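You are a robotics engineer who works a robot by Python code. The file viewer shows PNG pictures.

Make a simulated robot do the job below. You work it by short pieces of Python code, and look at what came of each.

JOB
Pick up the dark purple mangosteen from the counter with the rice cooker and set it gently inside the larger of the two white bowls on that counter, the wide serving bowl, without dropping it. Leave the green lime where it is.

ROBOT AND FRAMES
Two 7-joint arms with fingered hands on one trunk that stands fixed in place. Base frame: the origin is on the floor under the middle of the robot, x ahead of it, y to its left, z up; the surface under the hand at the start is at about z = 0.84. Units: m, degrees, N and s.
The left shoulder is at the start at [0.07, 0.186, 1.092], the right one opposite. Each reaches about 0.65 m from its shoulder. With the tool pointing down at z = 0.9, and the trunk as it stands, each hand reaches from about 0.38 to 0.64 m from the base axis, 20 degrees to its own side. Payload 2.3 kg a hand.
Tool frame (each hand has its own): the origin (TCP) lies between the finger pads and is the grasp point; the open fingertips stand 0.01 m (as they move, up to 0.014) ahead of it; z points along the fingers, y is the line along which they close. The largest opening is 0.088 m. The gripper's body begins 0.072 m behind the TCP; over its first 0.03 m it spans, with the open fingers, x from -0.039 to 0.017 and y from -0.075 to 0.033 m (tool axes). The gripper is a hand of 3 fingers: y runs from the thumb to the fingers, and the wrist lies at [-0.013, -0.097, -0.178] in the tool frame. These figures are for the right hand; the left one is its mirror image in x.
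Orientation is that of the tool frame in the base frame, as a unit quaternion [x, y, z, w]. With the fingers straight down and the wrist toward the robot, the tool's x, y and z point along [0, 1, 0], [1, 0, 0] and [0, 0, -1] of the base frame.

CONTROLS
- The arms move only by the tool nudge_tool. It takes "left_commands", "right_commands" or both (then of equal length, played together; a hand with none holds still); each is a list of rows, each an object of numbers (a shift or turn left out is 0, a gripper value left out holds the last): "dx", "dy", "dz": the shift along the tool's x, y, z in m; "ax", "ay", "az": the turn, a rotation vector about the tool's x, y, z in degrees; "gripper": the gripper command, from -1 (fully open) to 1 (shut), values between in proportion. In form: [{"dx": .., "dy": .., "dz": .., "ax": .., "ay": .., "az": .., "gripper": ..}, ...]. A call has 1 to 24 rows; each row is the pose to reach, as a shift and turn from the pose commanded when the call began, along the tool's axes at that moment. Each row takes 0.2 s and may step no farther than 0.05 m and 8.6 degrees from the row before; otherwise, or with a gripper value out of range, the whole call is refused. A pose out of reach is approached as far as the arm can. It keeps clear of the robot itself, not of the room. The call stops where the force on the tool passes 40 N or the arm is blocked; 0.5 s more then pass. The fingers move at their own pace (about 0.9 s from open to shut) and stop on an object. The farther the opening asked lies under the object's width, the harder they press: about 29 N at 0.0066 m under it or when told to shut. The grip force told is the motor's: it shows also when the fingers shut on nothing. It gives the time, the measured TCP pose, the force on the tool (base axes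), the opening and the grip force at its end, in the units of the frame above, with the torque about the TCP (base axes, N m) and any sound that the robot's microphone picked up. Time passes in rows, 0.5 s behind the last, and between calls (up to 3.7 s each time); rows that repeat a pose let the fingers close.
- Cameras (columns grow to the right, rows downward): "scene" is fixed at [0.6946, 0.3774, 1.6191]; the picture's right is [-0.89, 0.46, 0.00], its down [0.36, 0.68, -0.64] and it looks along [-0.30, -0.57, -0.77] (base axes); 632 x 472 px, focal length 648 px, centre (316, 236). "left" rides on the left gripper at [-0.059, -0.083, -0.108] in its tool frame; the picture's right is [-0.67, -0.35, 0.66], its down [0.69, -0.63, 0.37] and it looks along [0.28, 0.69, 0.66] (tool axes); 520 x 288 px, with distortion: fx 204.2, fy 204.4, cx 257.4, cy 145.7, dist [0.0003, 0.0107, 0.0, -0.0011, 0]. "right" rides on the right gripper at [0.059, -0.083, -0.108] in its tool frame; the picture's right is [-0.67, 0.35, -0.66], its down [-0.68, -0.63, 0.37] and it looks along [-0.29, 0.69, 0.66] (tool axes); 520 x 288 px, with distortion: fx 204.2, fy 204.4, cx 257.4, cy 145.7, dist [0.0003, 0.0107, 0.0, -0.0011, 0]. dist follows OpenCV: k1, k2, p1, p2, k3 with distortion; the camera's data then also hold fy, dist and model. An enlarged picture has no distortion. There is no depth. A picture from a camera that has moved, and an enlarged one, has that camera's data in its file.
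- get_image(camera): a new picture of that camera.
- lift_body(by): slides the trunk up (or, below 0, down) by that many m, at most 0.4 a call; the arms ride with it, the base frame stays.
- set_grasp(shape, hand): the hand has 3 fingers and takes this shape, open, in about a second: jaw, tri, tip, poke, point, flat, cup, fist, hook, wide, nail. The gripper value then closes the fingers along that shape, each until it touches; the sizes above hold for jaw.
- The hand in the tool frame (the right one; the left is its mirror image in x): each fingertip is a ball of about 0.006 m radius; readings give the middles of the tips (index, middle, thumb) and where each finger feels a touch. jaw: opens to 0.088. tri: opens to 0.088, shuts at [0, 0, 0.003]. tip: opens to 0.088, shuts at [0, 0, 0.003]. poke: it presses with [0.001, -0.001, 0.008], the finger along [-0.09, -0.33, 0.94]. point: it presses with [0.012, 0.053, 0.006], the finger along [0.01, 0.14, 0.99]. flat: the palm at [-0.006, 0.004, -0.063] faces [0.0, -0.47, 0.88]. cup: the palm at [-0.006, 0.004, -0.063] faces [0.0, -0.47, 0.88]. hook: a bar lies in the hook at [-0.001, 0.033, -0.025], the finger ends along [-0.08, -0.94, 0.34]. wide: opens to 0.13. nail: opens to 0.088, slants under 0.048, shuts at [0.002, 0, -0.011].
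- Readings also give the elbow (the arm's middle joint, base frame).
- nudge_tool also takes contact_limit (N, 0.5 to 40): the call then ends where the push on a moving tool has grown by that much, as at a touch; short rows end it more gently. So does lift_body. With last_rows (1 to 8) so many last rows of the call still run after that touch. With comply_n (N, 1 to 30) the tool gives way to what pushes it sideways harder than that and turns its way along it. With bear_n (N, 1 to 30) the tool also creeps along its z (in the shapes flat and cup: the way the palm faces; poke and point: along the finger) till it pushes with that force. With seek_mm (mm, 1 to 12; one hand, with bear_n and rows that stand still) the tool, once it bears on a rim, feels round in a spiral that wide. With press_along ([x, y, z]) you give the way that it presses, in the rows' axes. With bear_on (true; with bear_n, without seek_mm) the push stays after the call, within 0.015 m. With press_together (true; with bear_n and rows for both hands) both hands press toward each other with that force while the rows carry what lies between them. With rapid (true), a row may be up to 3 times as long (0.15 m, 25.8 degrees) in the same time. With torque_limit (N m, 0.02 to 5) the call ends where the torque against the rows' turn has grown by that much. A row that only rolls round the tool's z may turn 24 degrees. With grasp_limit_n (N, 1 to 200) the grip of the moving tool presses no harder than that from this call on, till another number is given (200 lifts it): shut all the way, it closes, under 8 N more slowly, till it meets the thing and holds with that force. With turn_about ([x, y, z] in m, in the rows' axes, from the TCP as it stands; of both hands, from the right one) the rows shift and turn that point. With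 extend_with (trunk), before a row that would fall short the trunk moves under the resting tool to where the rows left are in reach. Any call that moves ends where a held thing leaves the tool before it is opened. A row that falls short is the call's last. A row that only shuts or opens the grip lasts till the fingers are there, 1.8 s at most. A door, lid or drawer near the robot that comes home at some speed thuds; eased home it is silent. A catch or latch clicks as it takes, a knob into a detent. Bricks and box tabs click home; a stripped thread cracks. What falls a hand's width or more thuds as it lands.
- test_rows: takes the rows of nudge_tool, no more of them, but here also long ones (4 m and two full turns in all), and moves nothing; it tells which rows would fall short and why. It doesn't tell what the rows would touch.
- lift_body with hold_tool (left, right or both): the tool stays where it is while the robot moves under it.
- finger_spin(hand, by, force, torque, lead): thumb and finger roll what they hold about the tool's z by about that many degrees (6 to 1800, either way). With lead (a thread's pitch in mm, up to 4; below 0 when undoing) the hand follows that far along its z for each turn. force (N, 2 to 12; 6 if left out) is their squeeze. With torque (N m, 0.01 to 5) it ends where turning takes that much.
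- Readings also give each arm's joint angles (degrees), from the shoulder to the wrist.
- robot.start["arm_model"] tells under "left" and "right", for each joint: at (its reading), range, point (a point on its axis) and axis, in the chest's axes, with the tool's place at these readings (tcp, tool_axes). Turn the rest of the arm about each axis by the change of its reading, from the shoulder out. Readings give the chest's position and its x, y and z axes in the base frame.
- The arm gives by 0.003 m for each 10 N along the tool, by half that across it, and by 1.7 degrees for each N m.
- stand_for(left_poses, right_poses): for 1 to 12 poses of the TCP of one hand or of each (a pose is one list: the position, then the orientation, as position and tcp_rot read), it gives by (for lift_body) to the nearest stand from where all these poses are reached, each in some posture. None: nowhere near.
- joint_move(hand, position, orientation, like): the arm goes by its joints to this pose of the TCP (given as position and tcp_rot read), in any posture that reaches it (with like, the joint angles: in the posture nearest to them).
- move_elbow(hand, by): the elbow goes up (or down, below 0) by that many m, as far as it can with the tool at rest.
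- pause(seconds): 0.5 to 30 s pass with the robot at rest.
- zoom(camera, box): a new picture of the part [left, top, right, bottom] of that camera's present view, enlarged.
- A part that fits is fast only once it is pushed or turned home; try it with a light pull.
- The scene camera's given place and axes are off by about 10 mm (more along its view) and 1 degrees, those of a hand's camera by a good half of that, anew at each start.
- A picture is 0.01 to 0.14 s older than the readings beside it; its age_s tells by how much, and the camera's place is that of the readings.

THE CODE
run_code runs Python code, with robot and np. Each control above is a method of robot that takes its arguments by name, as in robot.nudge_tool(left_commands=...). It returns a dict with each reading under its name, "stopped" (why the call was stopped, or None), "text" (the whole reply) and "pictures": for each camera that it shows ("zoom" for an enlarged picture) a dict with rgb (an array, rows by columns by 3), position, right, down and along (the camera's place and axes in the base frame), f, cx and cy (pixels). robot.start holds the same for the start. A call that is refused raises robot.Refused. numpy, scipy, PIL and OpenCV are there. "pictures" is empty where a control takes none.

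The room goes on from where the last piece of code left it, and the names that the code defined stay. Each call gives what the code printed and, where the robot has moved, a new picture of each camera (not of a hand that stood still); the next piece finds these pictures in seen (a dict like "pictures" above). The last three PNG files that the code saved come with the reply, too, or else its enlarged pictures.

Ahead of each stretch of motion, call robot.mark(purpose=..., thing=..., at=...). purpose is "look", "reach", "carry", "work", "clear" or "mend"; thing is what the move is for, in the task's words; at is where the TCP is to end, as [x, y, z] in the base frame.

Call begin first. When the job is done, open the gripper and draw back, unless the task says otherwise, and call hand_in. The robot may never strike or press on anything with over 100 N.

Request:
begin()

```text
The code runs in /workdir/runs/start0.
clock: 0.0
left_position: [0.3632, 0.1106, 1.1915]
left_tcp_rot: [0.706, 0.708, 0.0, 0.0]
left_ft_force: [1.1, -0.5, -0.2]
left_torque: [0.01, 0.0, -0.04]
left_width: 0.088
left_finger_force: 0.0
left_shape: jaw
left_fingertips: [[-0.0047, 0.0491, 0.0021], [0.0088, 0.0505, 0.0028], [-0.0003, -0.0502, 0.0011]]
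left_joint angles: [152.7, 31.9, 79.5, 90.3, 111.5, 93.3, -122.9]
left_elbow: [0.1686, 0.2876, 1.2764]
right_position: [0.4118, -0.1933, 1.1515]
right_tcp_rot: [0.706, 0.708, -0.001, 0.0]
right_ft_force: [0.0, -0.2, 0.3]
right_torque: [0.04, 0.02, -0.03]
right_width: 0.0877
right_finger_force: 0.2
right_shape: jaw
right_fingertips: [[0.0052, 0.0491, 0.0019], [-0.0093, 0.05, 0.0031], [0.0003, -0.0504, 0.0012]]
right_joint angles: [170.3, 31.6, 32.8, 92.1, -50.8, -63.9, 32.3]
right_elbow: [0.1238, -0.295, 1.2878]
trunk travel left (down, up): [-0.65, 0.19]
chest position: [0.0034, -0.0001, 1.0929]
chest axes: [[1.0, 0.0004, -0.0036], [-0.0004, 1.0, 0.0005], [0.0036, -0.0005, 1.0]]
at 0 s; pictures: scene, right, left
```

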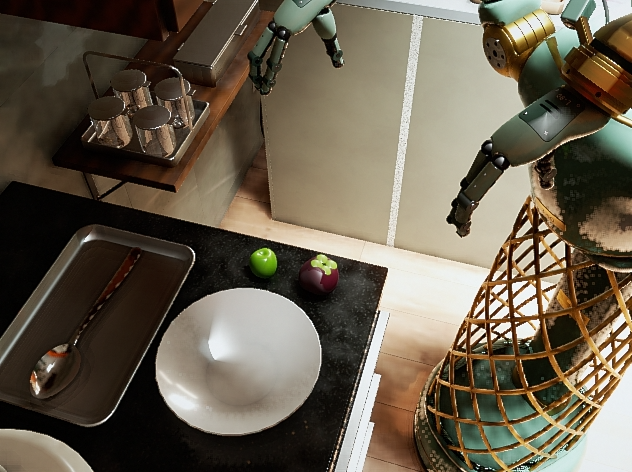

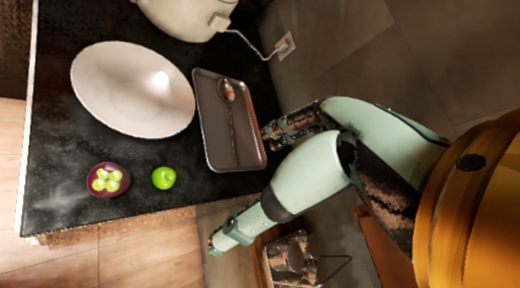

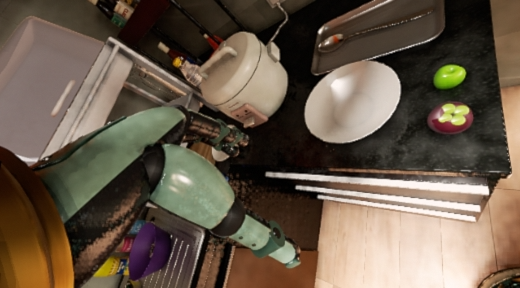

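```python
import numpy as np
from PIL import Image
S=robot.start
print(S.keys())
for k,p in S['pictures'].items():
    print(k,{a:(b if a!='rgb' else b.shape) for a,b in p.items()})
z1=robot.zoom(camera='scene',box=[220,220,380,340])
z2=robot.zoom(camera='left',box=[150,60,330,200])
Image.fromarray(z1['pictures']['zoom']['rgb']).save('z1.png')
Image.fromarray(z2['pictures']['zoom']['rgb']).save('z2.png')
Image.fromarray(S['pictures']['left']['rgb']).resize((1560,864),Image.LANCZOS).save('z3.png')
print({a:(b if a!='rgb' else b.shape) for a,b in z1['pictures']['zoom'].items()})
print(S['arm_model'])
```

```text
dict_keys(['stopped', 'text', 'clock', 'left_position', 'left_tcp_rot', 'left_ft_force', 'left_torque', 'left_width', 'left_finger_force', 'left_shape', 'left_fingertips', 'left_joint angles', 'left_elbow', 'right_position', 'right_tcp_rot', 'right_ft_force', 'right_torque', 'right_width', 'right_finger_force', 'right_shape', 'right_fingertips', 'right_joint angles', 'right_elbow', 'trunk travel left (down, up)', 'chest position', 'chest axes', 'pictures', 'arm_model'])
scene {'position': array([0.6946, 0.3774, 1.6191]), 'right': array([-0.8864,  0.4629,  0.    ]), 'down': array([ 0.3558,  0.6813, -0.6397]), 'along': array([-0.2961, -0.5671, -0.7686]), 'f': 648.4, 'cx': 316.0, 'cy': 236.0, 'age_s': 0.013, 'rgb': (472, 632, 3)}
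right {'position': array([ 0.3308, -0.1344,  1.2568]), 'right': array([ 0.3495, -0.6692,  0.6558]), 'down': array([-0.6289, -0.6864, -0.3651]), 'along': array([ 0.6945, -0.2848, -0.6607]), 'f': 204.2, 'cx': 257.4, 'cy': 145.7, 'fy': 204.4, 'dist': array([ 0.0003,  0.0107,  0.    , -0.0011,  0.    ]), 'model': 'radial', 'age_s': 0.042, 'rgb': (288, 520, 3)}
left {'position': array([0.2785, 0.0495, 1.3   ]), 'right': array([-0.3485, -0.6698, -0.6557]), 'down': array([-0.6309,  0.6851, -0.3643]), 'along': array([ 0.6932,  0.2867, -0.6613]), 'f': 204.2, 'cx': 257.4, 'cy': 145.7, 'fy': 204.4, 'dist': array([ 0.0003,  0.0107,  0.    , -0.0011,  0.    ]), 'model': 'radial', 'age_s': 0.043, 'rgb': (288, 520, 3)}
{'position': array([0.6946, 0.3774, 1.6191]), 'right': array([-0.8864,  0.4629,  0.    ]), 'down': array([ 0.3558,  0.6813, -0.6397]), 'along': array([-0.2961, -0.5671, -0.7686]), 'f': 2550.4, 'cx': 378.9, 'cy': 62.9, 'age_s': 0.013, 'rgb': (472, 632, 3)}
{'left': {'at': [152.73, 31.9, 79.48, 90.34, 111.53, 93.29, -122.91], 'range': [[-66.0, 170.0], [-23.0, 147.0], [-147.0, 147.0], [2.0, 144.0], [-164.0, 164.0], [-115.0, 115.0], [-172.0, 172.0]], 'point': [[0.066, 0.1327, -0.0001], [0.066, 0.1864, -0.0001], [0.0926, 0.2227, 0.0517], [0.1636, 0.2882, 0.1815], [0.1994, 0.2437, 0.2244], [0.2563, 0.1234, 0.2783], [0.2897, 0.1234, 0.2346]], 'axis': [[0.0, -1.0, 0.0005], [-0.8905, 0.0002, 0.4549], [-0.3862, -0.5288, -0.7558], [0.8316, 0.1548, -0.5333], [-0.3967, 0.8376, -0.3755], [0.6667, 0.5441, 0.5094], [-0.6072, 0.0001, 0.7946]], 'slides': [False, False, False, False, False, False, False], 'tcp': [0.3544, 0.1106, 0.1011], 'tool_axes': [[-0.0006, 1.0, -0.0007], [1.0, 0.0006, 0.0067], [0.0067, -0.0007, -1.0]]}, 'right': {'at': [170.35, 31.58, 32.84, 92.09, -50.81, -63.94, 32.33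], 'range': [[-66.0, 170.0], [-23.0, 147.0], [-147.0, 147.0], [2.0, 144.0], [-164.0, 164.0], [-115.0, 115.0], [-172.0, 172.0]], 'point': [[0.066, -0.1317, 0.0], [0.066, -0.1854, 0.0], [0.0756, -0.2214, 0.0577], [0.1182, -0.2945, 0.1956], [0.1809, -0.2737, 0.2226], [0.3058, -0.2046, 0.2386], [0.3392, -0.2046, 0.1949]], 'axis': [[0.0, -1.0, 0.0005], [0.9864, -0.0001, -0.1641], [0.1398, -0.5233, 0.8406], [-0.4628, 0.716, 0.5226], [0.8697, 0.4809, 0.1112], [0.4255, -0.8446, 0.3249], [0.6069, -0.0001, -0.7948]], 'slides': [False, False, False, False, False, False, False], 'tcp': [0.4038, -0.192, 0.0614], 'tool_axes': [[-0.0005, 1.0, -0.0005], [1.0, 0.0005, 0.0063], [0.0063, -0.0005, -1.0]]}}
at 0 s; pictures: z1.png, z2.png, z3.png
```

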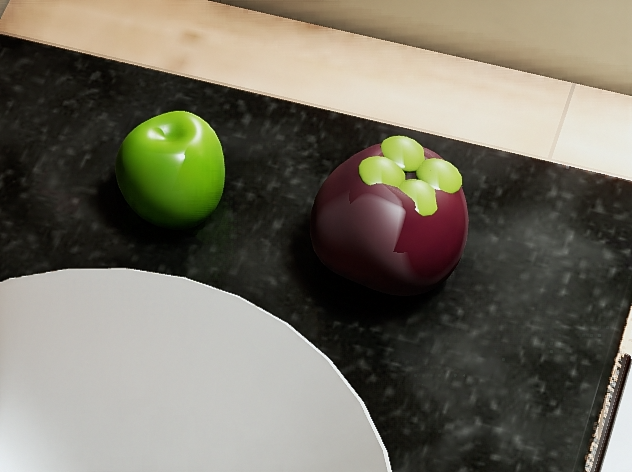

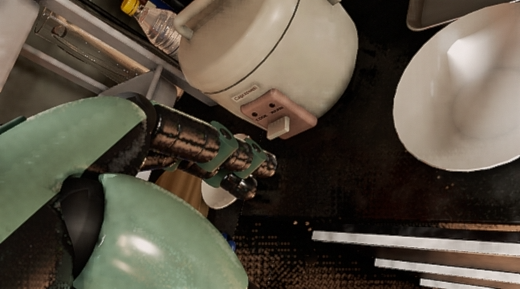

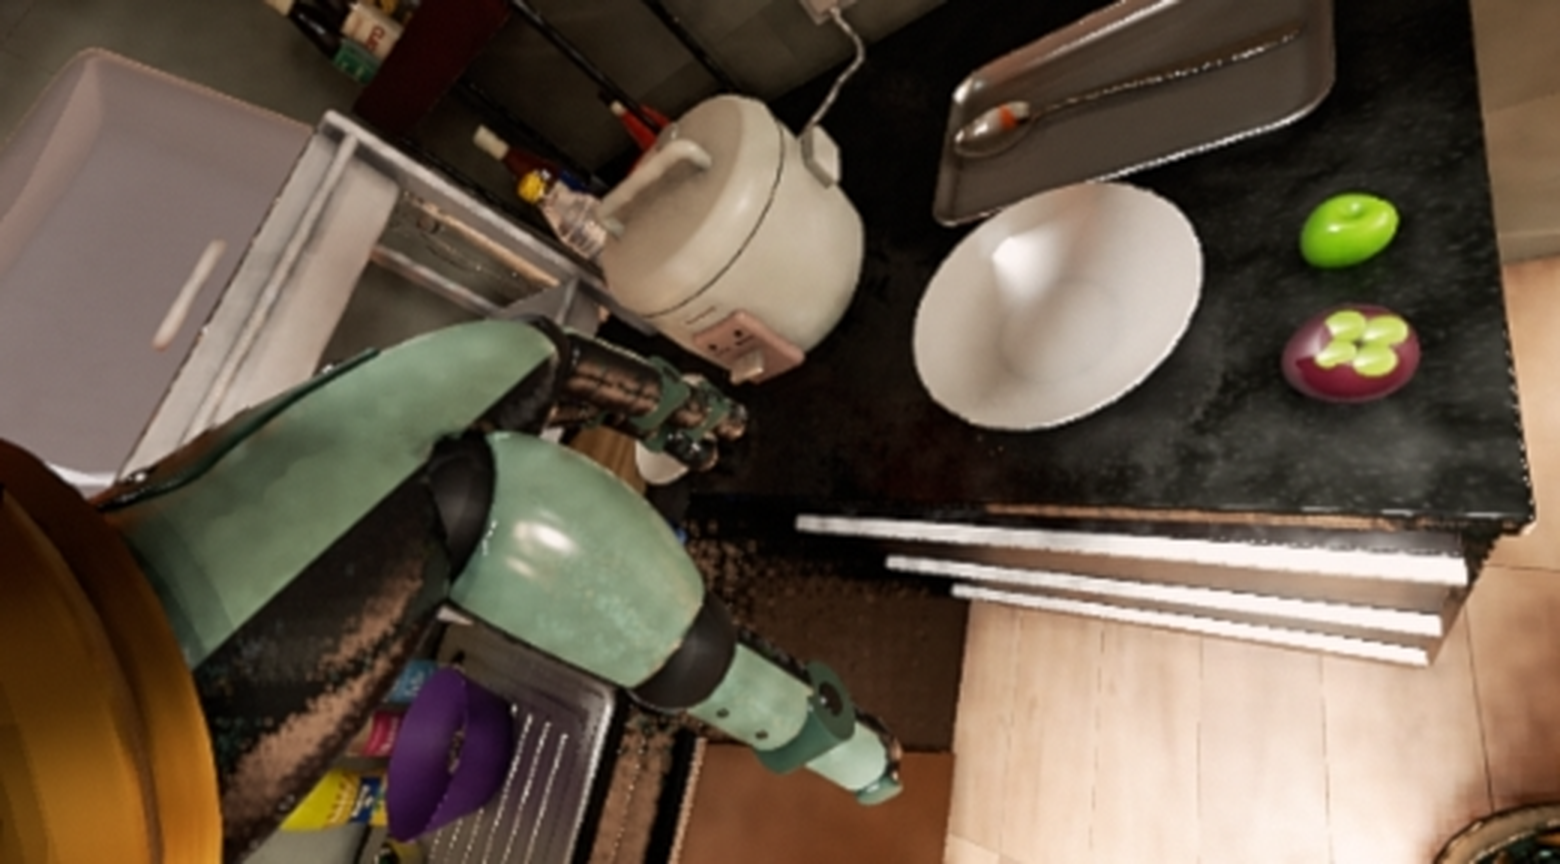

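```python
import cv2
def ray(p,u,v):
    fy=p.get('fy',p['f'])
    if 'dist' in p and p['dist'] is not None:
        K=np.array([[p['f'],0,p['cx']],[0,fy,p['cy']],[0,0,1.]])
        x,y=cv2.undistortPoints(np.array([[[u,v]]],float),K,np.array(p['dist'],float))[0,0]
    else:
        x=(u-p['cx'])/p['f'];y=(v-p['cy'])/fy
    d=np.array(p['along'])+x*np.array(p['right'])+y*np.array(p['down'])
    return np.array(p['position']),d/np.linalg.norm(d)
def tri(rs):
    A=np.zeros((3,3));b=np.zeros(3)
    for o,d in rs:
        M=np.eye(3)-np.outer(d,d);A+=M;b+=M@o
    X=np.linalg.solve(A,b)
    return X,[round(float(np.linalg.norm(np.cross(X-o,d))),4) for o,d in rs]
def onz(r,z):
    o,d=r;return o+d*(z-o[2])/d[2]
def proj(p,X):
    v=np.array(X)-p['position'];z=v@p['along']
    return p['cx']+p['f']*(v@p['right'])/z,p['cy']+p.get('fy',p['f'])*(v@p['down'])/z
P=S['pictures']
zl=robot.zoom(camera='left',box=[410,50,500,150])['pictures']['zoom']
zr=robot.zoom(camera='right',box=[75,140,190,215])['pictures']['zoom']
zs=z1['pictures']['zoom']
Image.fromarray(zl['rgb']).save('a.png');Image.fromarray(zr['rgb']).save('b.png')
Image.fromarray(P['right']['rgb']).resize((1560,864),Image.LANCZOS).save('c.png')
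for z in (zl,zr): print({a:(b if a!='rgb' else b.shape) for a,b in z.items()})
print(tri([ray(P['scene'],318.5,275),ray(P['left'],450.5,118),ray(P['right'],108,180)]))
print(tri([ray(P['scene'],263,263),ray(P['left'],449.5,77),ray(P['right'],163.5,178)]))
```

```text
{'position': array([0.2785, 0.0495, 1.3   ]), 'right': array([-0.3485, -0.6698, -0.6557]), 'down': array([-0.6309,  0.6851, -0.3643]), 'along': array([ 0.6932,  0.2867, -0.6613]), 'f': 593.0, 'cx': -244.2, 'cy': 276.3, 'age_s': 0.043, 'rgb': (289, 520, 3)}
{'position': array([ 0.3308, -0.1344,  1.2568]), 'right': array([ 0.3495, -0.6692,  0.6558]), 'down': array([-0.6289, -0.6864, -0.3651]), 'along': array([ 0.6945, -0.2848, -0.6607]), 'f': 787.9, 'cx': 738.2, 'cy': 21.8, 'age_s': 0.042, 'rgb': (289, 520, 3)}
(array([ 0.43732332, -0.10549342,  0.87168927]), [0.0023, 0.0034, 0.0015])
(array([ 0.49711485, -0.16665387,  0.86601435]), [0.0016, 0.0023, 0.0008])
at 0 s; pictures: a.png, b.png, c.png
```

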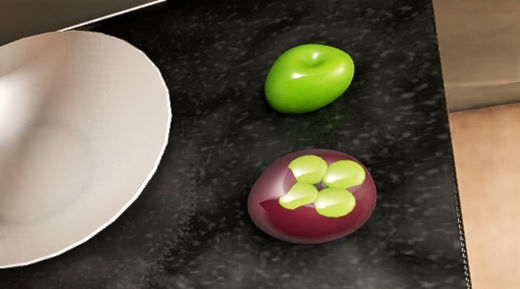

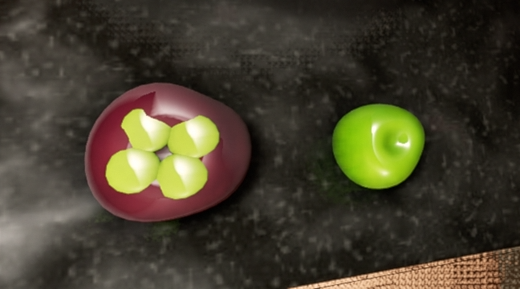

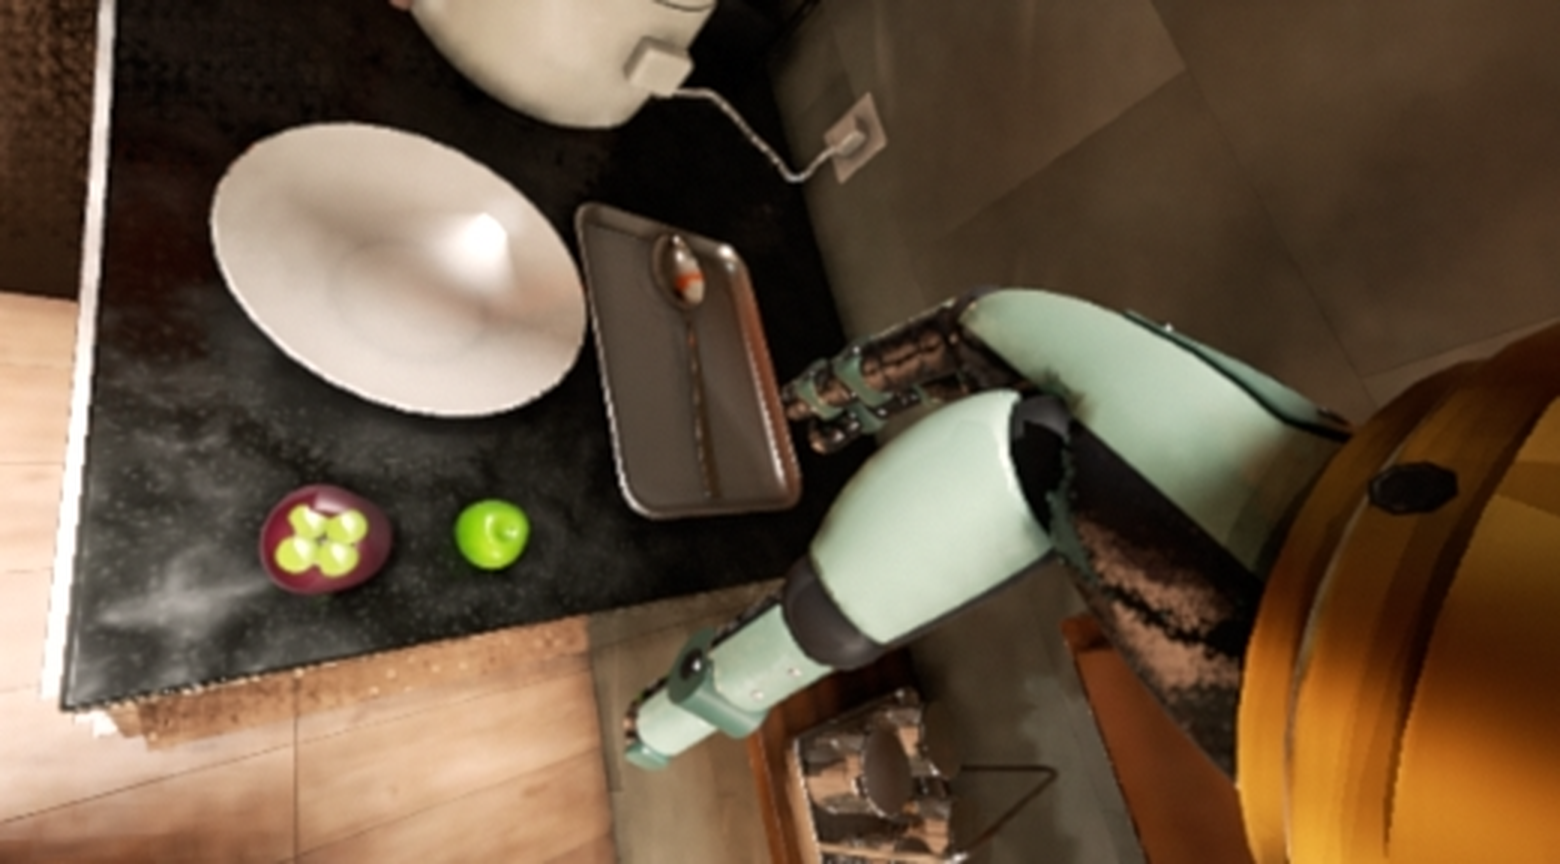

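```python
from scipy.optimize import least_squares
from scipy import ndimage as ni
def contour(img,seed,maskf):
    m=maskf(img.astype(int)); m=ni.binary_opening(m,iterations=1)
    l,n=ni.label(m); m=ni.binary_fill_holes(l==l[seed[1],seed[0]])
    c=cv2.findContours(m.astype(np.uint8),cv2.RETR_EXTERNAL,cv2.CHAIN_APPROX_NONE)[0]
    return max(c,key=len)[:,0,:].astype(float)
cs={}
for k,seed in (('scene',(240,360)),('left',(352,102)),('right',(130,88))):
    c=contour(P[k]['rgb'],seed,lambda a:a.sum(2)>270)
    cs[k]=c[::4]; print(k,c.min(0),c.max(0))
rays={k:[ray(P[k],*q) for q in c] for k,c in cs.items()}
def res(x,ks):
    return np.array([np.linalg.norm(onz(r,x[2])[:2]-x[:2])-x[3] for k in ks for r in rays[k]])
for ks in (['scene','left','right'],['left','right'],['scene','right'],['scene','left']):
    s=least_squares(res,[.5,.05,.9,.11],args=(ks,),loss='soft_l1',f_scale=.002);print(ks,s.x,np.median(abs(s.fun)))
# calyx centre
print('calyx',tri([ray(zs,410,175),ray(zl,319,186),ray(zr,163,153)]))
print('lime dimple',tri([ray(zs,165,132),ray(zl,313,62),ray(zr,397,139)]))
print('corner',tri([ray(P['scene'],388,268),ray(P['left'],1535/3,524/3),ray(P['right'],62/3,712/3)]))
print('small bowl',onz(ray(P['left'],220,153),.88))
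# outlines
def outline(z,seed):
    a=z['rgb'].astype(int)
    m=((a[...,0]-a[...,1]>9)&(a[...,2]>=a[...,1]-3))|(a[...,1]>120)
    m=ni.binary_closing(ni.binary_opening(m,iterations=1),iterations=3)
    l,n=ni.label(m); m=ni.binary_fill_holes(l==l[seed[1],seed[0]])
    c=cv2.findContours(m.astype(np.uint8),cv2.RETR_EXTERNAL,cv2.CHAIN_APPROX_NONE)[0]
    return cv2.convexHull(max(c,key=len))[:,0,:].astype(float)
for z,seed in ((zs,(440,220)),(zl,(300,228)),(zr,(160,205))):
    h=outline(z,seed);print(h.min(0),h.max(0))
    rr=[ray(z,*q) for q in h]
    s=least_squares(lambda x:[np.linalg.norm(np.cross(np.array([x[0],x[1],.868])-o,d))-x[2] for o,d in rr],[.43,-.1,.03]);print(s.x,np.round(s.fun.min(),4),np.round(s.fun.max(),4))
```

```text
scene [155. 288.] [321. 434.]
left [304.  59.] [400. 142.]
right [70. 41.] [194. 138.]
['scene', 'left', 'right'] [ 0.59353313 -0.02576179  0.89967455  0.10244489] 0.0007489338852582766
['left', 'right'] [ 0.60188368 -0.02397666  0.88940323  0.10505679] 0.0008824583201423736
['scene', 'right'] [ 0.59340733 -0.02663747  0.8989593   0.10245848] 0.0006165848972909255
['scene', 'left'] [ 0.5934915  -0.02297025  0.90397536  0.10226727] 0.0007614132980960919
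calyx (array([ 0.43084302, -0.1048642 ,  0.89324369]), [0.002, 0.0039, 0.0028])
lime dimple (array([ 0.4967662 , -0.16931841,  0.88367692]), [0.0024, 0.0041, 0.0022])
corner (array([ 0.33391304, -0.08602487,  0.84650781]), [0.0032, 0.0048, 0.005])
small bowl [0.83502663 0.37816973 0.88      ]
[314. 136.] [469. 285.]
[ 0.43444522 -0.11014952  0.02840615] -0.003 0.0023
[247. 148.] [377. 244.]
[ 0.43806503 -0.10202362  0.02828038] -0.001 0.0006
[83. 82.] [251. 223.]
[ 0.44076333 -0.1069269   0.02842967] -0.0021 0.0019
at 0 s; pictures: none, as the robot has not moved
```

```python
from scipy.spatial.transform import Rotation as R, Slerp
R0=R.from_matrix(np.array([[0,1,0],[1,0,0],[0,0,-1.]]).T)
def ori(yaw,pitch=0):
    return R.from_euler('z',yaw,degrees=True)*R.from_euler('y',-pitch,degrees=True)*R0
def rows_from(p0,r0,poses,grips=None):
    out=[]
    for i,(p,r) in enumerate(poses):
        d=r0.inv().apply(np.array(p)-p0);a=(r0.inv()*r).as_rotvec(degrees=True)
        row=dict(dx=d[0],dy=d[1],dz=d[2],ax=a[0],ay=a[1],az=a[2])
        if grips is not None and grips[i] is not None: row['gripper']=grips[i]
        out.append({k:float(v) for k,v in row.items()})
    return out
pc=np.array(S['right_position']);rc=R.from_quat(S['right_tcp_rot'])
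print(ori(0,15).as_matrix())
for yaw,pit in ((-5,0),(5,10),(10,15),(15,20)):
    poses=[([.437,-.106,.96],ori(-5)),([.437,-.106,.865],ori(-5)),([.44,-.106,.96],ori(-5)),([.594,-.025,.96],ori(yaw,pit)),([.594,-.025,.875],ori(yaw,pit))]
    print(yaw,pit,robot.test_rows(right_commands=rows_from(pc,rc,poses))['text'])
zb=robot.zoom(camera='scene',box=[140,275,340,445])['pictures']['zoom']
zb2=robot.zoom(camera='right',box=[55,30,215,150])['pictures']['zoom']
zb3=robot.zoom(camera='left',box=[195,135,245,175])['pictures']['zoom']
```

```text
[[ 0.          0.96592583  0.25881905]
 [ 1.          0.          0.        ]
 [ 0.          0.25881905 -0.96592583]]
-5 0 right hand would fall short: row 4, 5 (row 4: the arm is stretched; short by 0.015 m and 0.0 degrees; no clear posture reaches the last pose from here; it does with the tool turned by [19.0, -23.0, 0.0] degrees about the base axes; with extend_with the robot looks for a place from which the rows are in reach)
right fingertips at the last pose, as now bent (base frame): [[0.643, -0.024, 0.873], [0.643, -0.038, 0.872], [0.544, -0.02, 0.874]]
5 10 every row is in reach
right fingertips at the last pose, as now bent (base frame): [[0.642, -0.015, 0.882], [0.644, -0.029, 0.881], [0.545, -0.028, 0.865]]
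10 15 every row is in reach
right fingertips at the last pose, as now bent (base frame): [[0.64, -0.011, 0.886], [0.644, -0.025, 0.885], [0.546, -0.032, 0.861]]
15 20 every row is in reach
right fingertips at the last pose, as now bent (base frame): [[0.638, -0.007, 0.89], [0.642, -0.021, 0.889], [0.549, -0.036, 0.857]]
at 0 s; pictures: scene, 010_zoom.png, 011_zoom.png, 012_zoom.png
```

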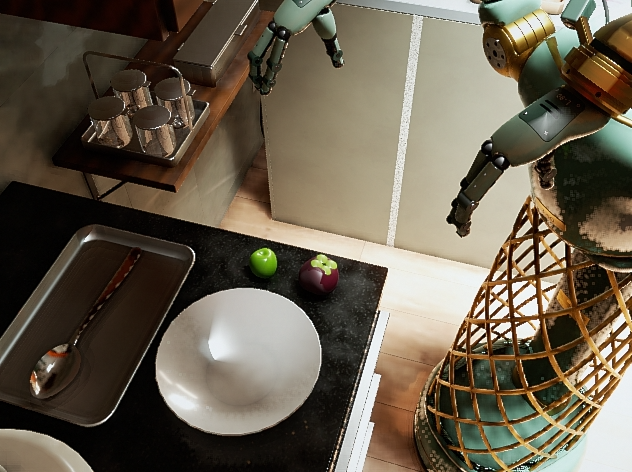

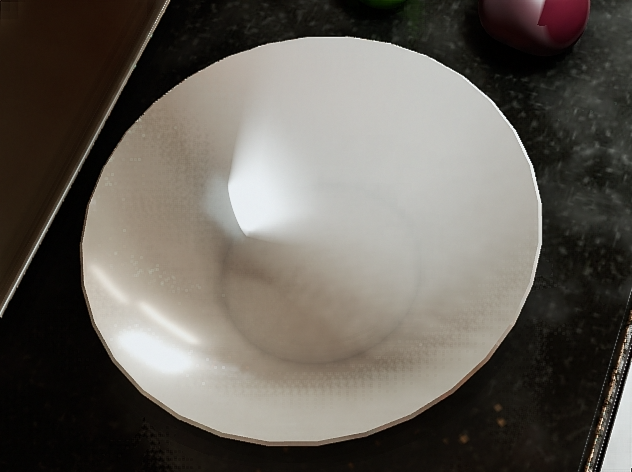

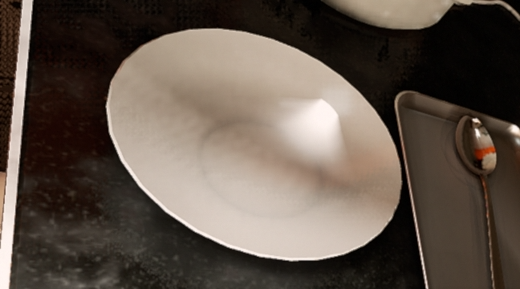

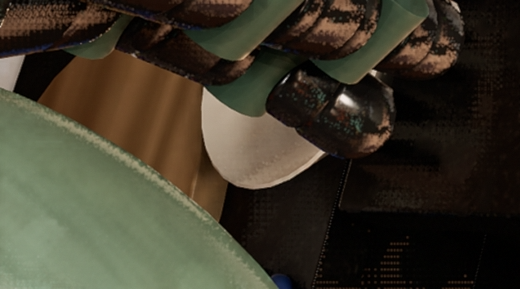

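```python
for z in (.845,.85,.855,.86): print(z,onz(ray(zb,320,273),z),onz(ray(zb2,266,169),z))
print(tri([ray(zb,320,273),ray(zb2,266,169)]))
G=ori(-5,7)
poses=[([.437,-.106,.95],G),([.437,-.106,.865],G),([.44,-.106,.96],G),([.594,-.025,.96],ori(8,7)),([.594,-.025,.872],ori(8,7))]
t=robot.test_rows(right_commands=rows_from(pc,rc,poses))['text'];print(t)
def ease(n):
    s=np.arange(1,n+1)/n
    return s*s*(3-2*s)
def line(p0,r0,p1,r1,n):
    sl=Slerp([0,1],R.concatenate([r0,r1]))
    return [(p0+(np.array(p1)-p0)*s,sl(s)) for s in ease(n)]
def show(r):
    print(r['text'])
tgt=np.array([.432,-.106,.945])
# bend the path: sideways first, downward last
n=11
sl=Slerp([0,1],R.concatenate([rc,G]))
c1=np.array([.425,-.11,1.06])
poses=[((1-s)**2*pc+2*s*(1-s)*c1+s*s*tgt,sl(s)) for s in ease(n)]
robot.mark(purpose='reach',thing='mangosteen',at=[.437,-.106,.866])
r=robot.nudge_tool(right_commands=rows_from(pc,rc,poses,[-1+.14*s for s in ease(n)]))
show(r);pc=tgt.copy();rc=G
```

```text
0.845 [ 0.59286084 -0.03018481  0.845     ] [ 0.60159059 -0.02467788  0.845     ]
0.85 [ 0.59351798 -0.02755218  0.85      ] [ 0.5983027 -0.0260101  0.85     ]
0.855 [ 0.59417513 -0.02491954  0.855     ] [ 0.59501481 -0.02734233  0.855     ]
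0.86 [ 0.59483227 -0.0222869   0.86      ] [ 0.59172692 -0.02867455  0.86      ]
(array([ 0.59475529, -0.02638615,  0.85394446]), [0.0011, 0.0011])
every row is in reach
right fingertips at the last pose, as now bent (base frame): [[0.642, -0.013, 0.876], [0.645, -0.026, 0.875], [0.545, -0.031, 0.865]]
clock: 3.4
left_position: [0.3629, 0.1113, 1.1915]
left_tcp_rot: [0.706, 0.708, 0.0, -0.001]
left_ft_force: [-0.2, 0.0, -0.8]
left_torque: [0.02, -0.01, 0.0]
left_width: 0.088
left_finger_force: 0.0
left_shape: jaw
left_fingertips: [[-0.0047, 0.0491, 0.0021], [0.0088, 0.0505, 0.0028], [-0.0003, -0.0502, 0.0011]]
left_joint angles: [152.8, 31.9, 79.5, 90.2, 111.6, 93.5, -123.0]
left_elbow: [0.1684, 0.2886, 1.2729]
right_position: [0.4306, -0.1073, 0.9445]
right_tcp_rot: [0.735, 0.675, 0.041, 0.043]
right_ft_force: [0.2, -0.6, -0.1]
right_torque: [0.0, 0.03, 0.0]
right_width: 0.0793
right_finger_force: 0.0
right_shape: jaw
right_fingertips: [[0.005, 0.0457, 0.0037], [-0.0096, 0.0471, 0.0034], [-0.0003, -0.0467, 0.002]]
right_joint angles: [141.8, 16.9, 34.4, 123.0, -116.8, -45.4, 117.4]
right_elbow: [0.2217, -0.2435, 1.2547]
right joints allow a turn about the tool's z of: [140.0, -170.0]
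trunk travel left (down, up): [-0.65, 0.19]
chest position: [0.0043, 0.0001, 1.0916]
chest axes: [[1.0, 0.0, -0.0042], [0.0, 1.0, -0.0002], [0.0042, 0.0002, 1.0]]
at 3 s; pictures: scene, right
```

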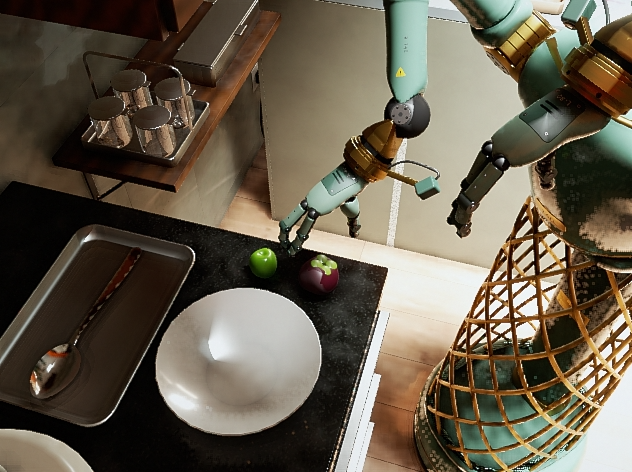

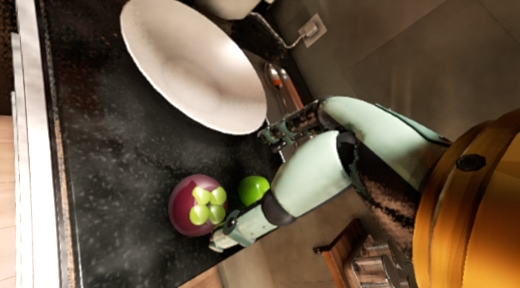

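```python
zr2=robot.zoom(camera='right',box=[140,160,290,260])['pictures']['zoom']
zs2=robot.zoom(camera='scene',box=[250,190,390,305])['pictures']['zoom']
zl2=robot.zoom(camera='left',box=[400,40,520,160])['pictures']['zoom']
pm=np.array(r['right_position']);rm=R.from_quat(r['right_tcp_rot'])
tips=[pm+rm.apply(t) for t in r['right_fingertips']]
from PIL import ImageDraw
for nm,z in (('a',zr2),('b',zs2),('c',zl2)):
    im=Image.fromarray(z['rgb']).resize((z['rgb'].shape[1]*2,z['rgb'].shape[0]*2),Image.LANCZOS);d=ImageDraw.Draw(im)
    for t in tips+[np.array([.437,-.106,.868]),np.array([.431,-.105,.893])]:
        u,v=proj(z,t);d.ellipse([2*u-4,2*v-4,2*u+4,2*v+4],outline='cyan')
    im.save(nm+'.png')
```

```text
at 3 s; pictures: a.png, b.png, c.png
```

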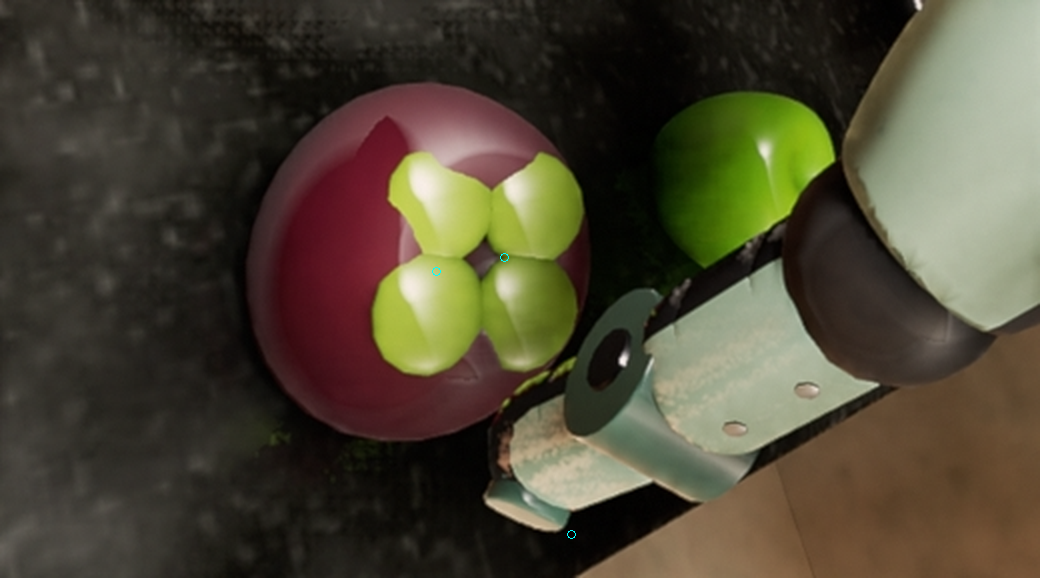

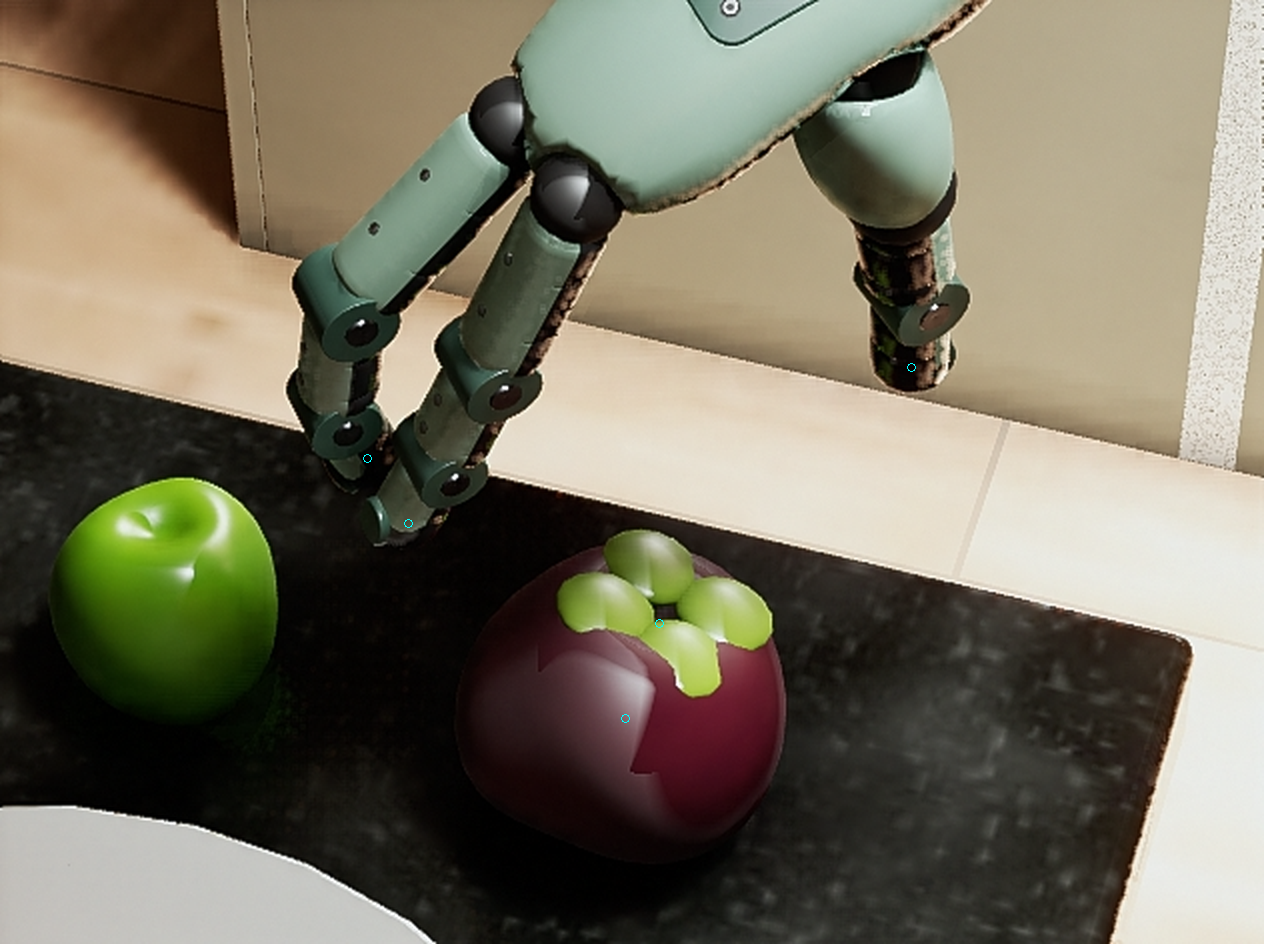

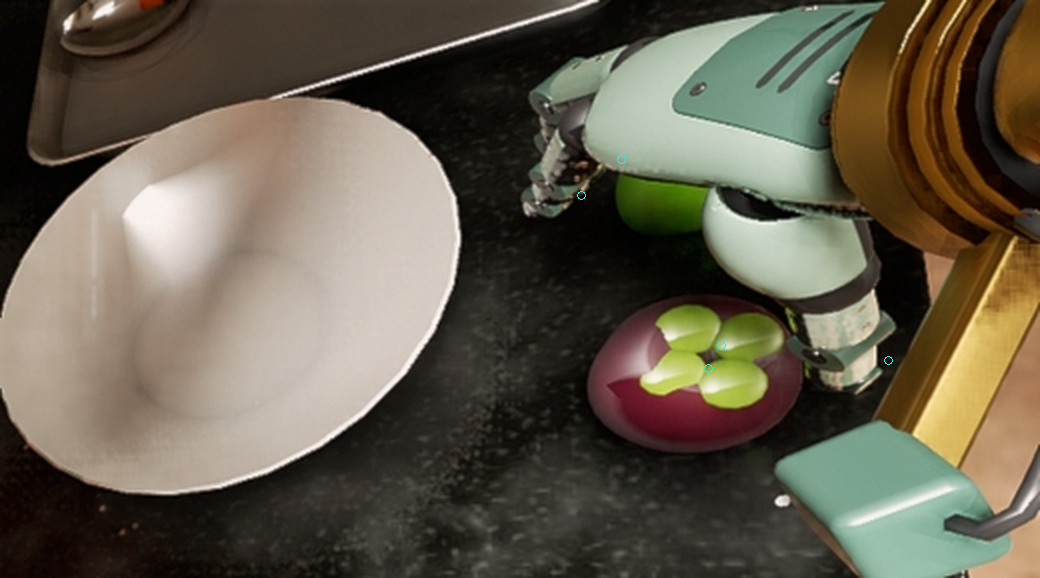

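```python
def corr(z,obs):
    # camera shift that makes the seen tips agree
    dd=[]
    for t,(u,v) in obs:
        o,d=ray(z,u/2,v/2); w=t-o; dd.append(w-(w@d)*d)
    return np.mean(dd,0)
sh_s=corr(zs2,[(tips[0],(403,520)),(tips[1],(357,462)),(tips[2],(911,360))])
sh_r=corr(zr2,[(tips[2],(535,488))])
sh_l=corr(zl2,[(tips[0],(548,195)),(tips[2],(845,365))])
print(sh_s,sh_r,sh_l)
def sr(z,u,v,sh):
    o,d=ray(z,u/2,v/2);return o+sh,d
print(tri([sr(zs2,622,703,sh_s),sr(zr2,419,261,sh_r),sr(zl2,695,373,sh_l)]))
print(tri([sr(zs2,622,703,sh_s),sr(zr2,419,261,sh_r)]))
print(tri([sr(zs2,665,612,sh_s),sr(zr2,483,257,sh_r),sr(zl2,711,355,sh_l)]))
print(tri([ray(zs2,622/2,703/2),ray(zr2,419/2,261/2)]))
```

```text
[-0.00065713  0.00070341 -0.00031244] [-0.00253511 -0.00465657  0.00153664] [-0.00639752 -0.00519233 -0.00072151]
(array([ 0.43441544, -0.10852277,  0.86661604]), [0.0009, 0.0014, 0.002])
(array([ 0.43535159, -0.10811002,  0.86797057]), [0.0003, 0.0003])
(array([ 0.42709884, -0.10756823,  0.89047495]), [0.0005, 0.0016, 0.002])
(array([ 0.43666286, -0.10427324,  0.87098176]), [0.0028, 0.0028])
at 3 s; pictures: none, as the robot has not moved
```

```python
tgt=np.array([.436,-.106,.865])
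n=7
poses=line(pc,rc,tgt,G,n)
robot.mark(purpose='reach',thing='mangosteen',at=tgt.tolist())
r=robot.nudge_tool(right_commands=rows_from(pc,rc,poses))
print(r['stopped'],r['right_position'],r['right_ft_force'])
pc=tgt.copy()
if r['stopped'] is None and np.linalg.norm(r['right_ft_force'])<4:
    r=robot.nudge_tool(right_commands=[{'gripper':1}],grasp_limit_n=12)
show(r)
zs3=robot.zoom(camera='scene',box=[250,210,390,315])
```

```text
None [0.4368, -0.104, 0.8637] [-0.3, -0.4, 0.4]
clock: 6.6
left_position: [0.3629, 0.1115, 1.1915]
left_tcp_rot: [0.706, 0.708, 0.0, -0.001]
left_ft_force: [-0.1, -0.6, 0.8]
left_mean force: [0.21, -0.13, 0.15]
left_torque: [0.0, -0.01, -0.01]
left_width: 0.088
left_finger_force: 0.0
left_shape: jaw
left_fingertips: [[-0.0047, 0.0491, 0.0021], [0.0088, 0.0505, 0.0028], [-0.0003, -0.0502, 0.0011]]
left_joint angles: [152.9, 31.9, 79.5, 90.3, 111.6, 93.5, -122.9]
left_elbow: [0.1707, 0.288, 1.2716]
right_position: [0.4364, -0.1039, 0.8639]
right_tcp_rot: [0.735, 0.675, 0.041, 0.043]
right_ft_force: [0.7, -0.3, 0.3]
right_mean force: [0.17, -0.08, 0.28]
right_torque: [0.0, 0.01, -0.02]
right_width: 0.0614
right_finger_force: 12.6
right_shape: jaw
right_fingertips: [[0.0048, 0.0392, 0.0047], [-0.0092, 0.0352, 0.0028], [0.0006, -0.031, 0.0027]]
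right_touch: [-, [-0.0096, 0.0319, 0.0042], [-0.0008, -0.0257, 0.0029]]
right_joint angles: [122.8, 14.8, 33.0, 119.3, -137.1, -52.0, 131.8]
right_elbow: [0.2687, -0.231, 1.197]
right joints allow a turn about the tool's z of: [140.0, -160.0]
trunk travel left (down, up): [-0.65, 0.19]
chest position: [0.0045, 0.0003, 1.0916]
chest axes: [[1.0, 0.0, -0.0044], [0.0, 1.0, -0.0004], [0.0044, 0.0004, 1.0]]
at 7 s; pictures: scene, right, 022_zoom.png
```

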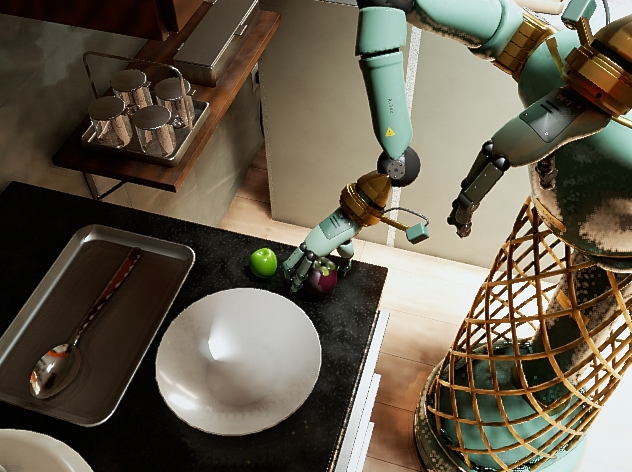

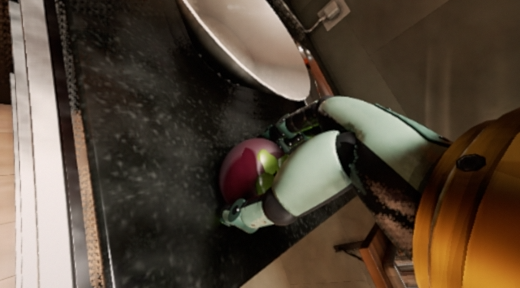

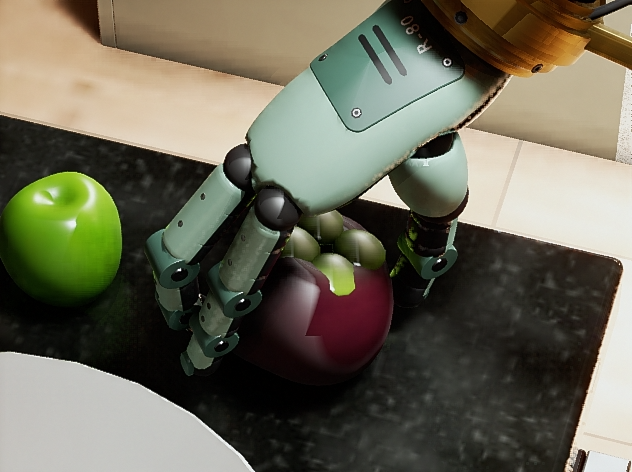

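```python
zr3=robot.zoom(camera='right',box=[190,100,340,245])
zl3=robot.zoom(camera='left',box=[410,70,500,150])
zs4=robot.zoom(camera='scene',box=[270,235,365,305])
```

```text
at 7 s; pictures: 024_zoom.png, 025_zoom.png, 026_zoom.png
```

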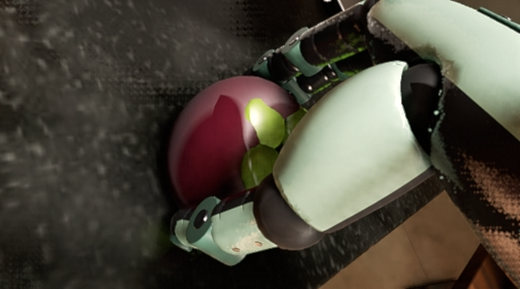

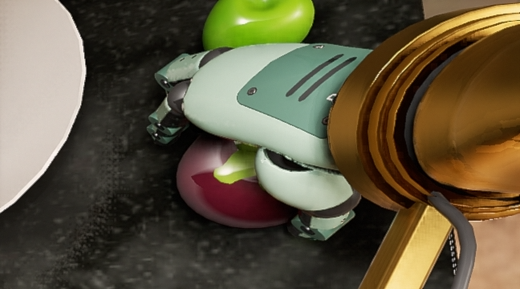

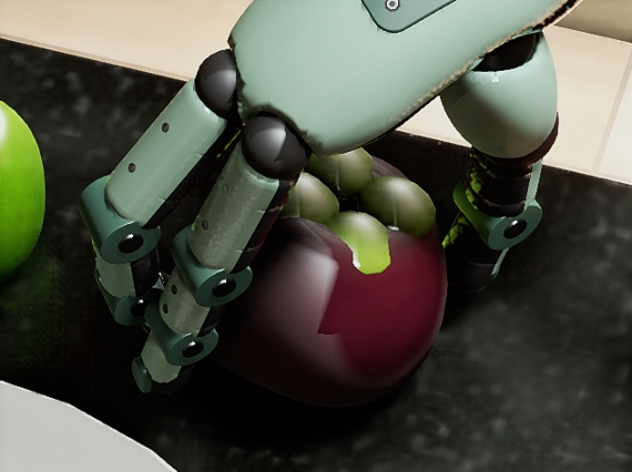

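```python
robot.mark(purpose='carry',thing='mangosteen',at=[.593,-.026,.876])
tgt=np.array([.436,-.106,.905])
r=robot.nudge_tool(right_commands=rows_from(pc,rc,line(pc,rc,tgt,G,5)))
show(r);pc=tgt.copy()
zr3=robot.zoom(camera='right',box=[190,100,340,245])
zs4=robot.zoom(camera='scene',box=[260,205,380,305])
```

```text
clock: 8.0
left_position: [0.363, 0.1113, 1.1915]
left_tcp_rot: [0.706, 0.708, 0.0, -0.001]
left_ft_force: [-0.7, -0.4, 1.0]
left_torque: [-0.02, 0.02, 0.02]
left_width: 0.088
left_finger_force: 0.1
left_shape: jaw
left_fingertips: [[-0.0047, 0.0491, 0.0021], [0.0088, 0.0505, 0.0028], [-0.0003, -0.0502, 0.0011]]
left_joint angles: [152.9, 31.9, 79.5, 90.2, 111.6, 93.5, -123.0]
left_elbow: [0.1707, 0.288, 1.2716]
right_position: [0.4363, -0.1058, 0.9051]
right_tcp_rot: [0.735, 0.675, 0.041, 0.041]
right_ft_force: [0.1, 1.0, -0.8]
right_torque: [-0.02, -0.04, 0.02]
right_width: 0.0566
right_finger_force: 12.5
right_shape: jaw
right_fingertips: [[0.0048, 0.033, 0.0052], [-0.01, 0.0351, 0.0041], [0.0012, -0.0306, 0.0031]]
right_touch: [[0.0021, 0.0282, 0.0049], [-0.0105, 0.0319, 0.0039], [0.0001, -0.0254, 0.0029]]
right_joint angles: [132.3, 16.1, 33.8, 121.4, -127.6, -48.4, 125.1]
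right_elbow: [0.2479, -0.2359, 1.2252]
right joints allow a turn about the tool's z of: [140.0, -170.0]
trunk travel left (down, up): [-0.65, 0.19]
chest position: [0.0046, 0.0002, 1.0916]
chest axes: [[1.0, 0.0, -0.0045], [0.0, 1.0, -0.0002], [0.0045, 0.0002, 1.0]]
at 8 s; pictures: scene, right, 028_zoom.png, 029_zoom.png
```

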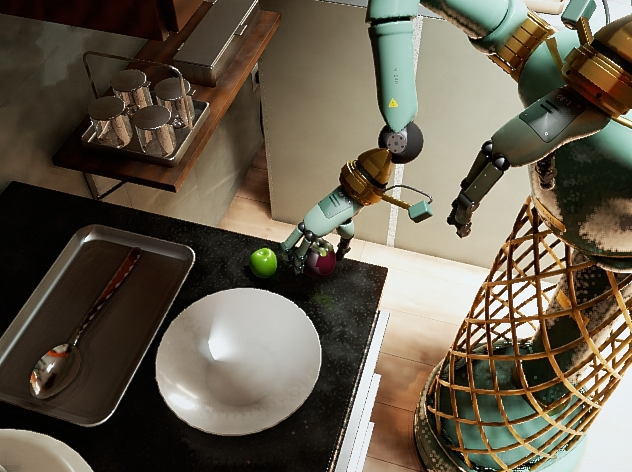

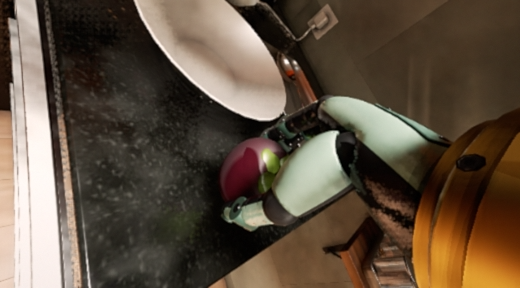

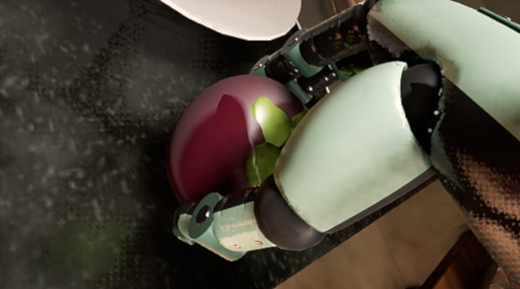

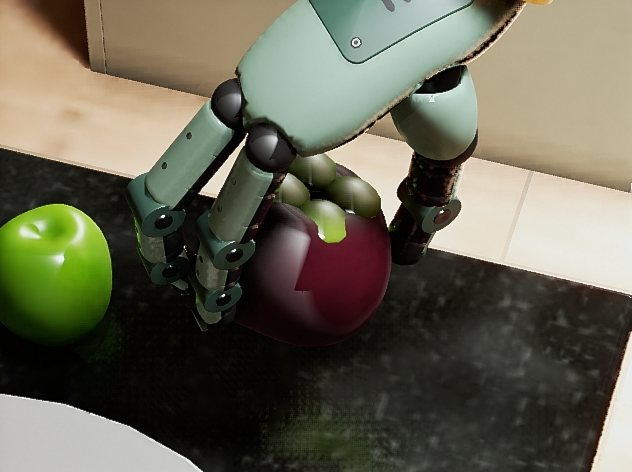

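```python
B=ori(8,7)
tgt=np.array([.592,-.026,.895])
P1=np.array([.436,-.106,.99]);P2=np.array([.592,-.026,1.0])
n=15;sl=Slerp([0,1],R.concatenate([rc,B]))
ss=0.6*ease(n)+0.4*np.arange(1,n+1)/n
poses=[((1-s)**3*pc+3*s*(1-s)**2*P1+3*s*s*(1-s)*P2+s**3*tgt,sl(s*s*(3-2*s))) for s in ss]
for p,_ in poses: print(np.round(p,3),round(np.linalg.norm(p[:2]-[.594,-.026]),3))
rows=rows_from(pc,rc,poses)
t=robot.test_rows(right_commands=rows)['text'];print(t)
if 'every row is in reach' in t:
    r=robot.nudge_tool(right_commands=rows+[rows[-1]]*0)
    show(r);pc=tgt.copy();rc=B
    zs5=robot.zoom(camera='scene',box=[140,265,340,445])
```

```text
[ 0.437 -0.106  0.913] 0.176
[ 0.439 -0.104  0.924] 0.174
[ 0.445 -0.102  0.937] 0.167
[ 0.454 -0.097  0.949] 0.157
[ 0.468 -0.09   0.959] 0.142
[ 0.485 -0.081  0.967] 0.123
[ 0.504 -0.071  0.971] 0.101
[ 0.524 -0.061  0.971] 0.078
[ 0.543 -0.051  0.966] 0.056
[ 0.56  -0.042  0.958] 0.037
[ 0.574 -0.035  0.947] 0.022
[ 0.583 -0.03   0.933] 0.011
[ 0.589 -0.028  0.919] 0.005
[ 0.591 -0.026  0.905] 0.003
[ 0.592 -0.026  0.895] 0.002
every row is in reach
right fingertips at the last pose, as now bent (base frame): [[0.624, -0.016, 0.894], [0.628, -0.03, 0.895], [0.562, -0.028, 0.888]]
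clock: 12.2
left_position: [0.3638, 0.1103, 1.1918]
left_tcp_rot: [0.706, 0.708, 0.0, -0.001]
left_ft_force: [-0.7, 0.5, -0.3]
left_torque: [-0.02, -0.01, 0.01]
left_width: 0.088
left_finger_force: 0.0
left_shape: jaw
left_fingertips: [[-0.0047, 0.0491, 0.0021], [0.0088, 0.0505, 0.0028], [-0.0003, -0.0502, 0.0011]]
left_joint angles: [153.1, 32.0, 79.6, 90.5, 111.7, 93.6, -122.8]
left_elbow: [0.1668, 0.2888, 1.2745]
right_position: [0.5913, -0.0259, 0.897]
right_tcp_rot: [0.654, 0.754, 0.047, 0.039]
right_ft_force: [-0.6, -0.5, -0.9]
right_torque: [0.01, 0.0, -0.02]
right_width: 0.0558
right_finger_force: 12.1
right_shape: jaw
right_fingertips: [[0.0048, 0.033, 0.0052], [-0.009, 0.0357, 0.0037], [-0.0003, -0.0294, 0.0031]]
right_touch: [[0.0019, 0.0279, 0.0053], [-0.0103, 0.0313, 0.0041], [-0.0003, -0.0243, 0.0031]]
right_joint angles: [103.1, -3.4, 41.9, 46.6, -79.8, -31.8, 51.5]
right_elbow: [0.2971, -0.1577, 1.1273]
right joints allow a turn about the tool's z of: [20.0, -10.0]
trunk travel left (down, up): [-0.65, 0.19]
chest position: [0.0056, 0.0004, 1.0919]
chest axes: [[1.0, 0.0, -0.0055], [0.0, 1.0, -0.0009], [0.0055, 0.0009, 1.0]]
at 12 s; pictures: scene, right, 033_zoom.png
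```

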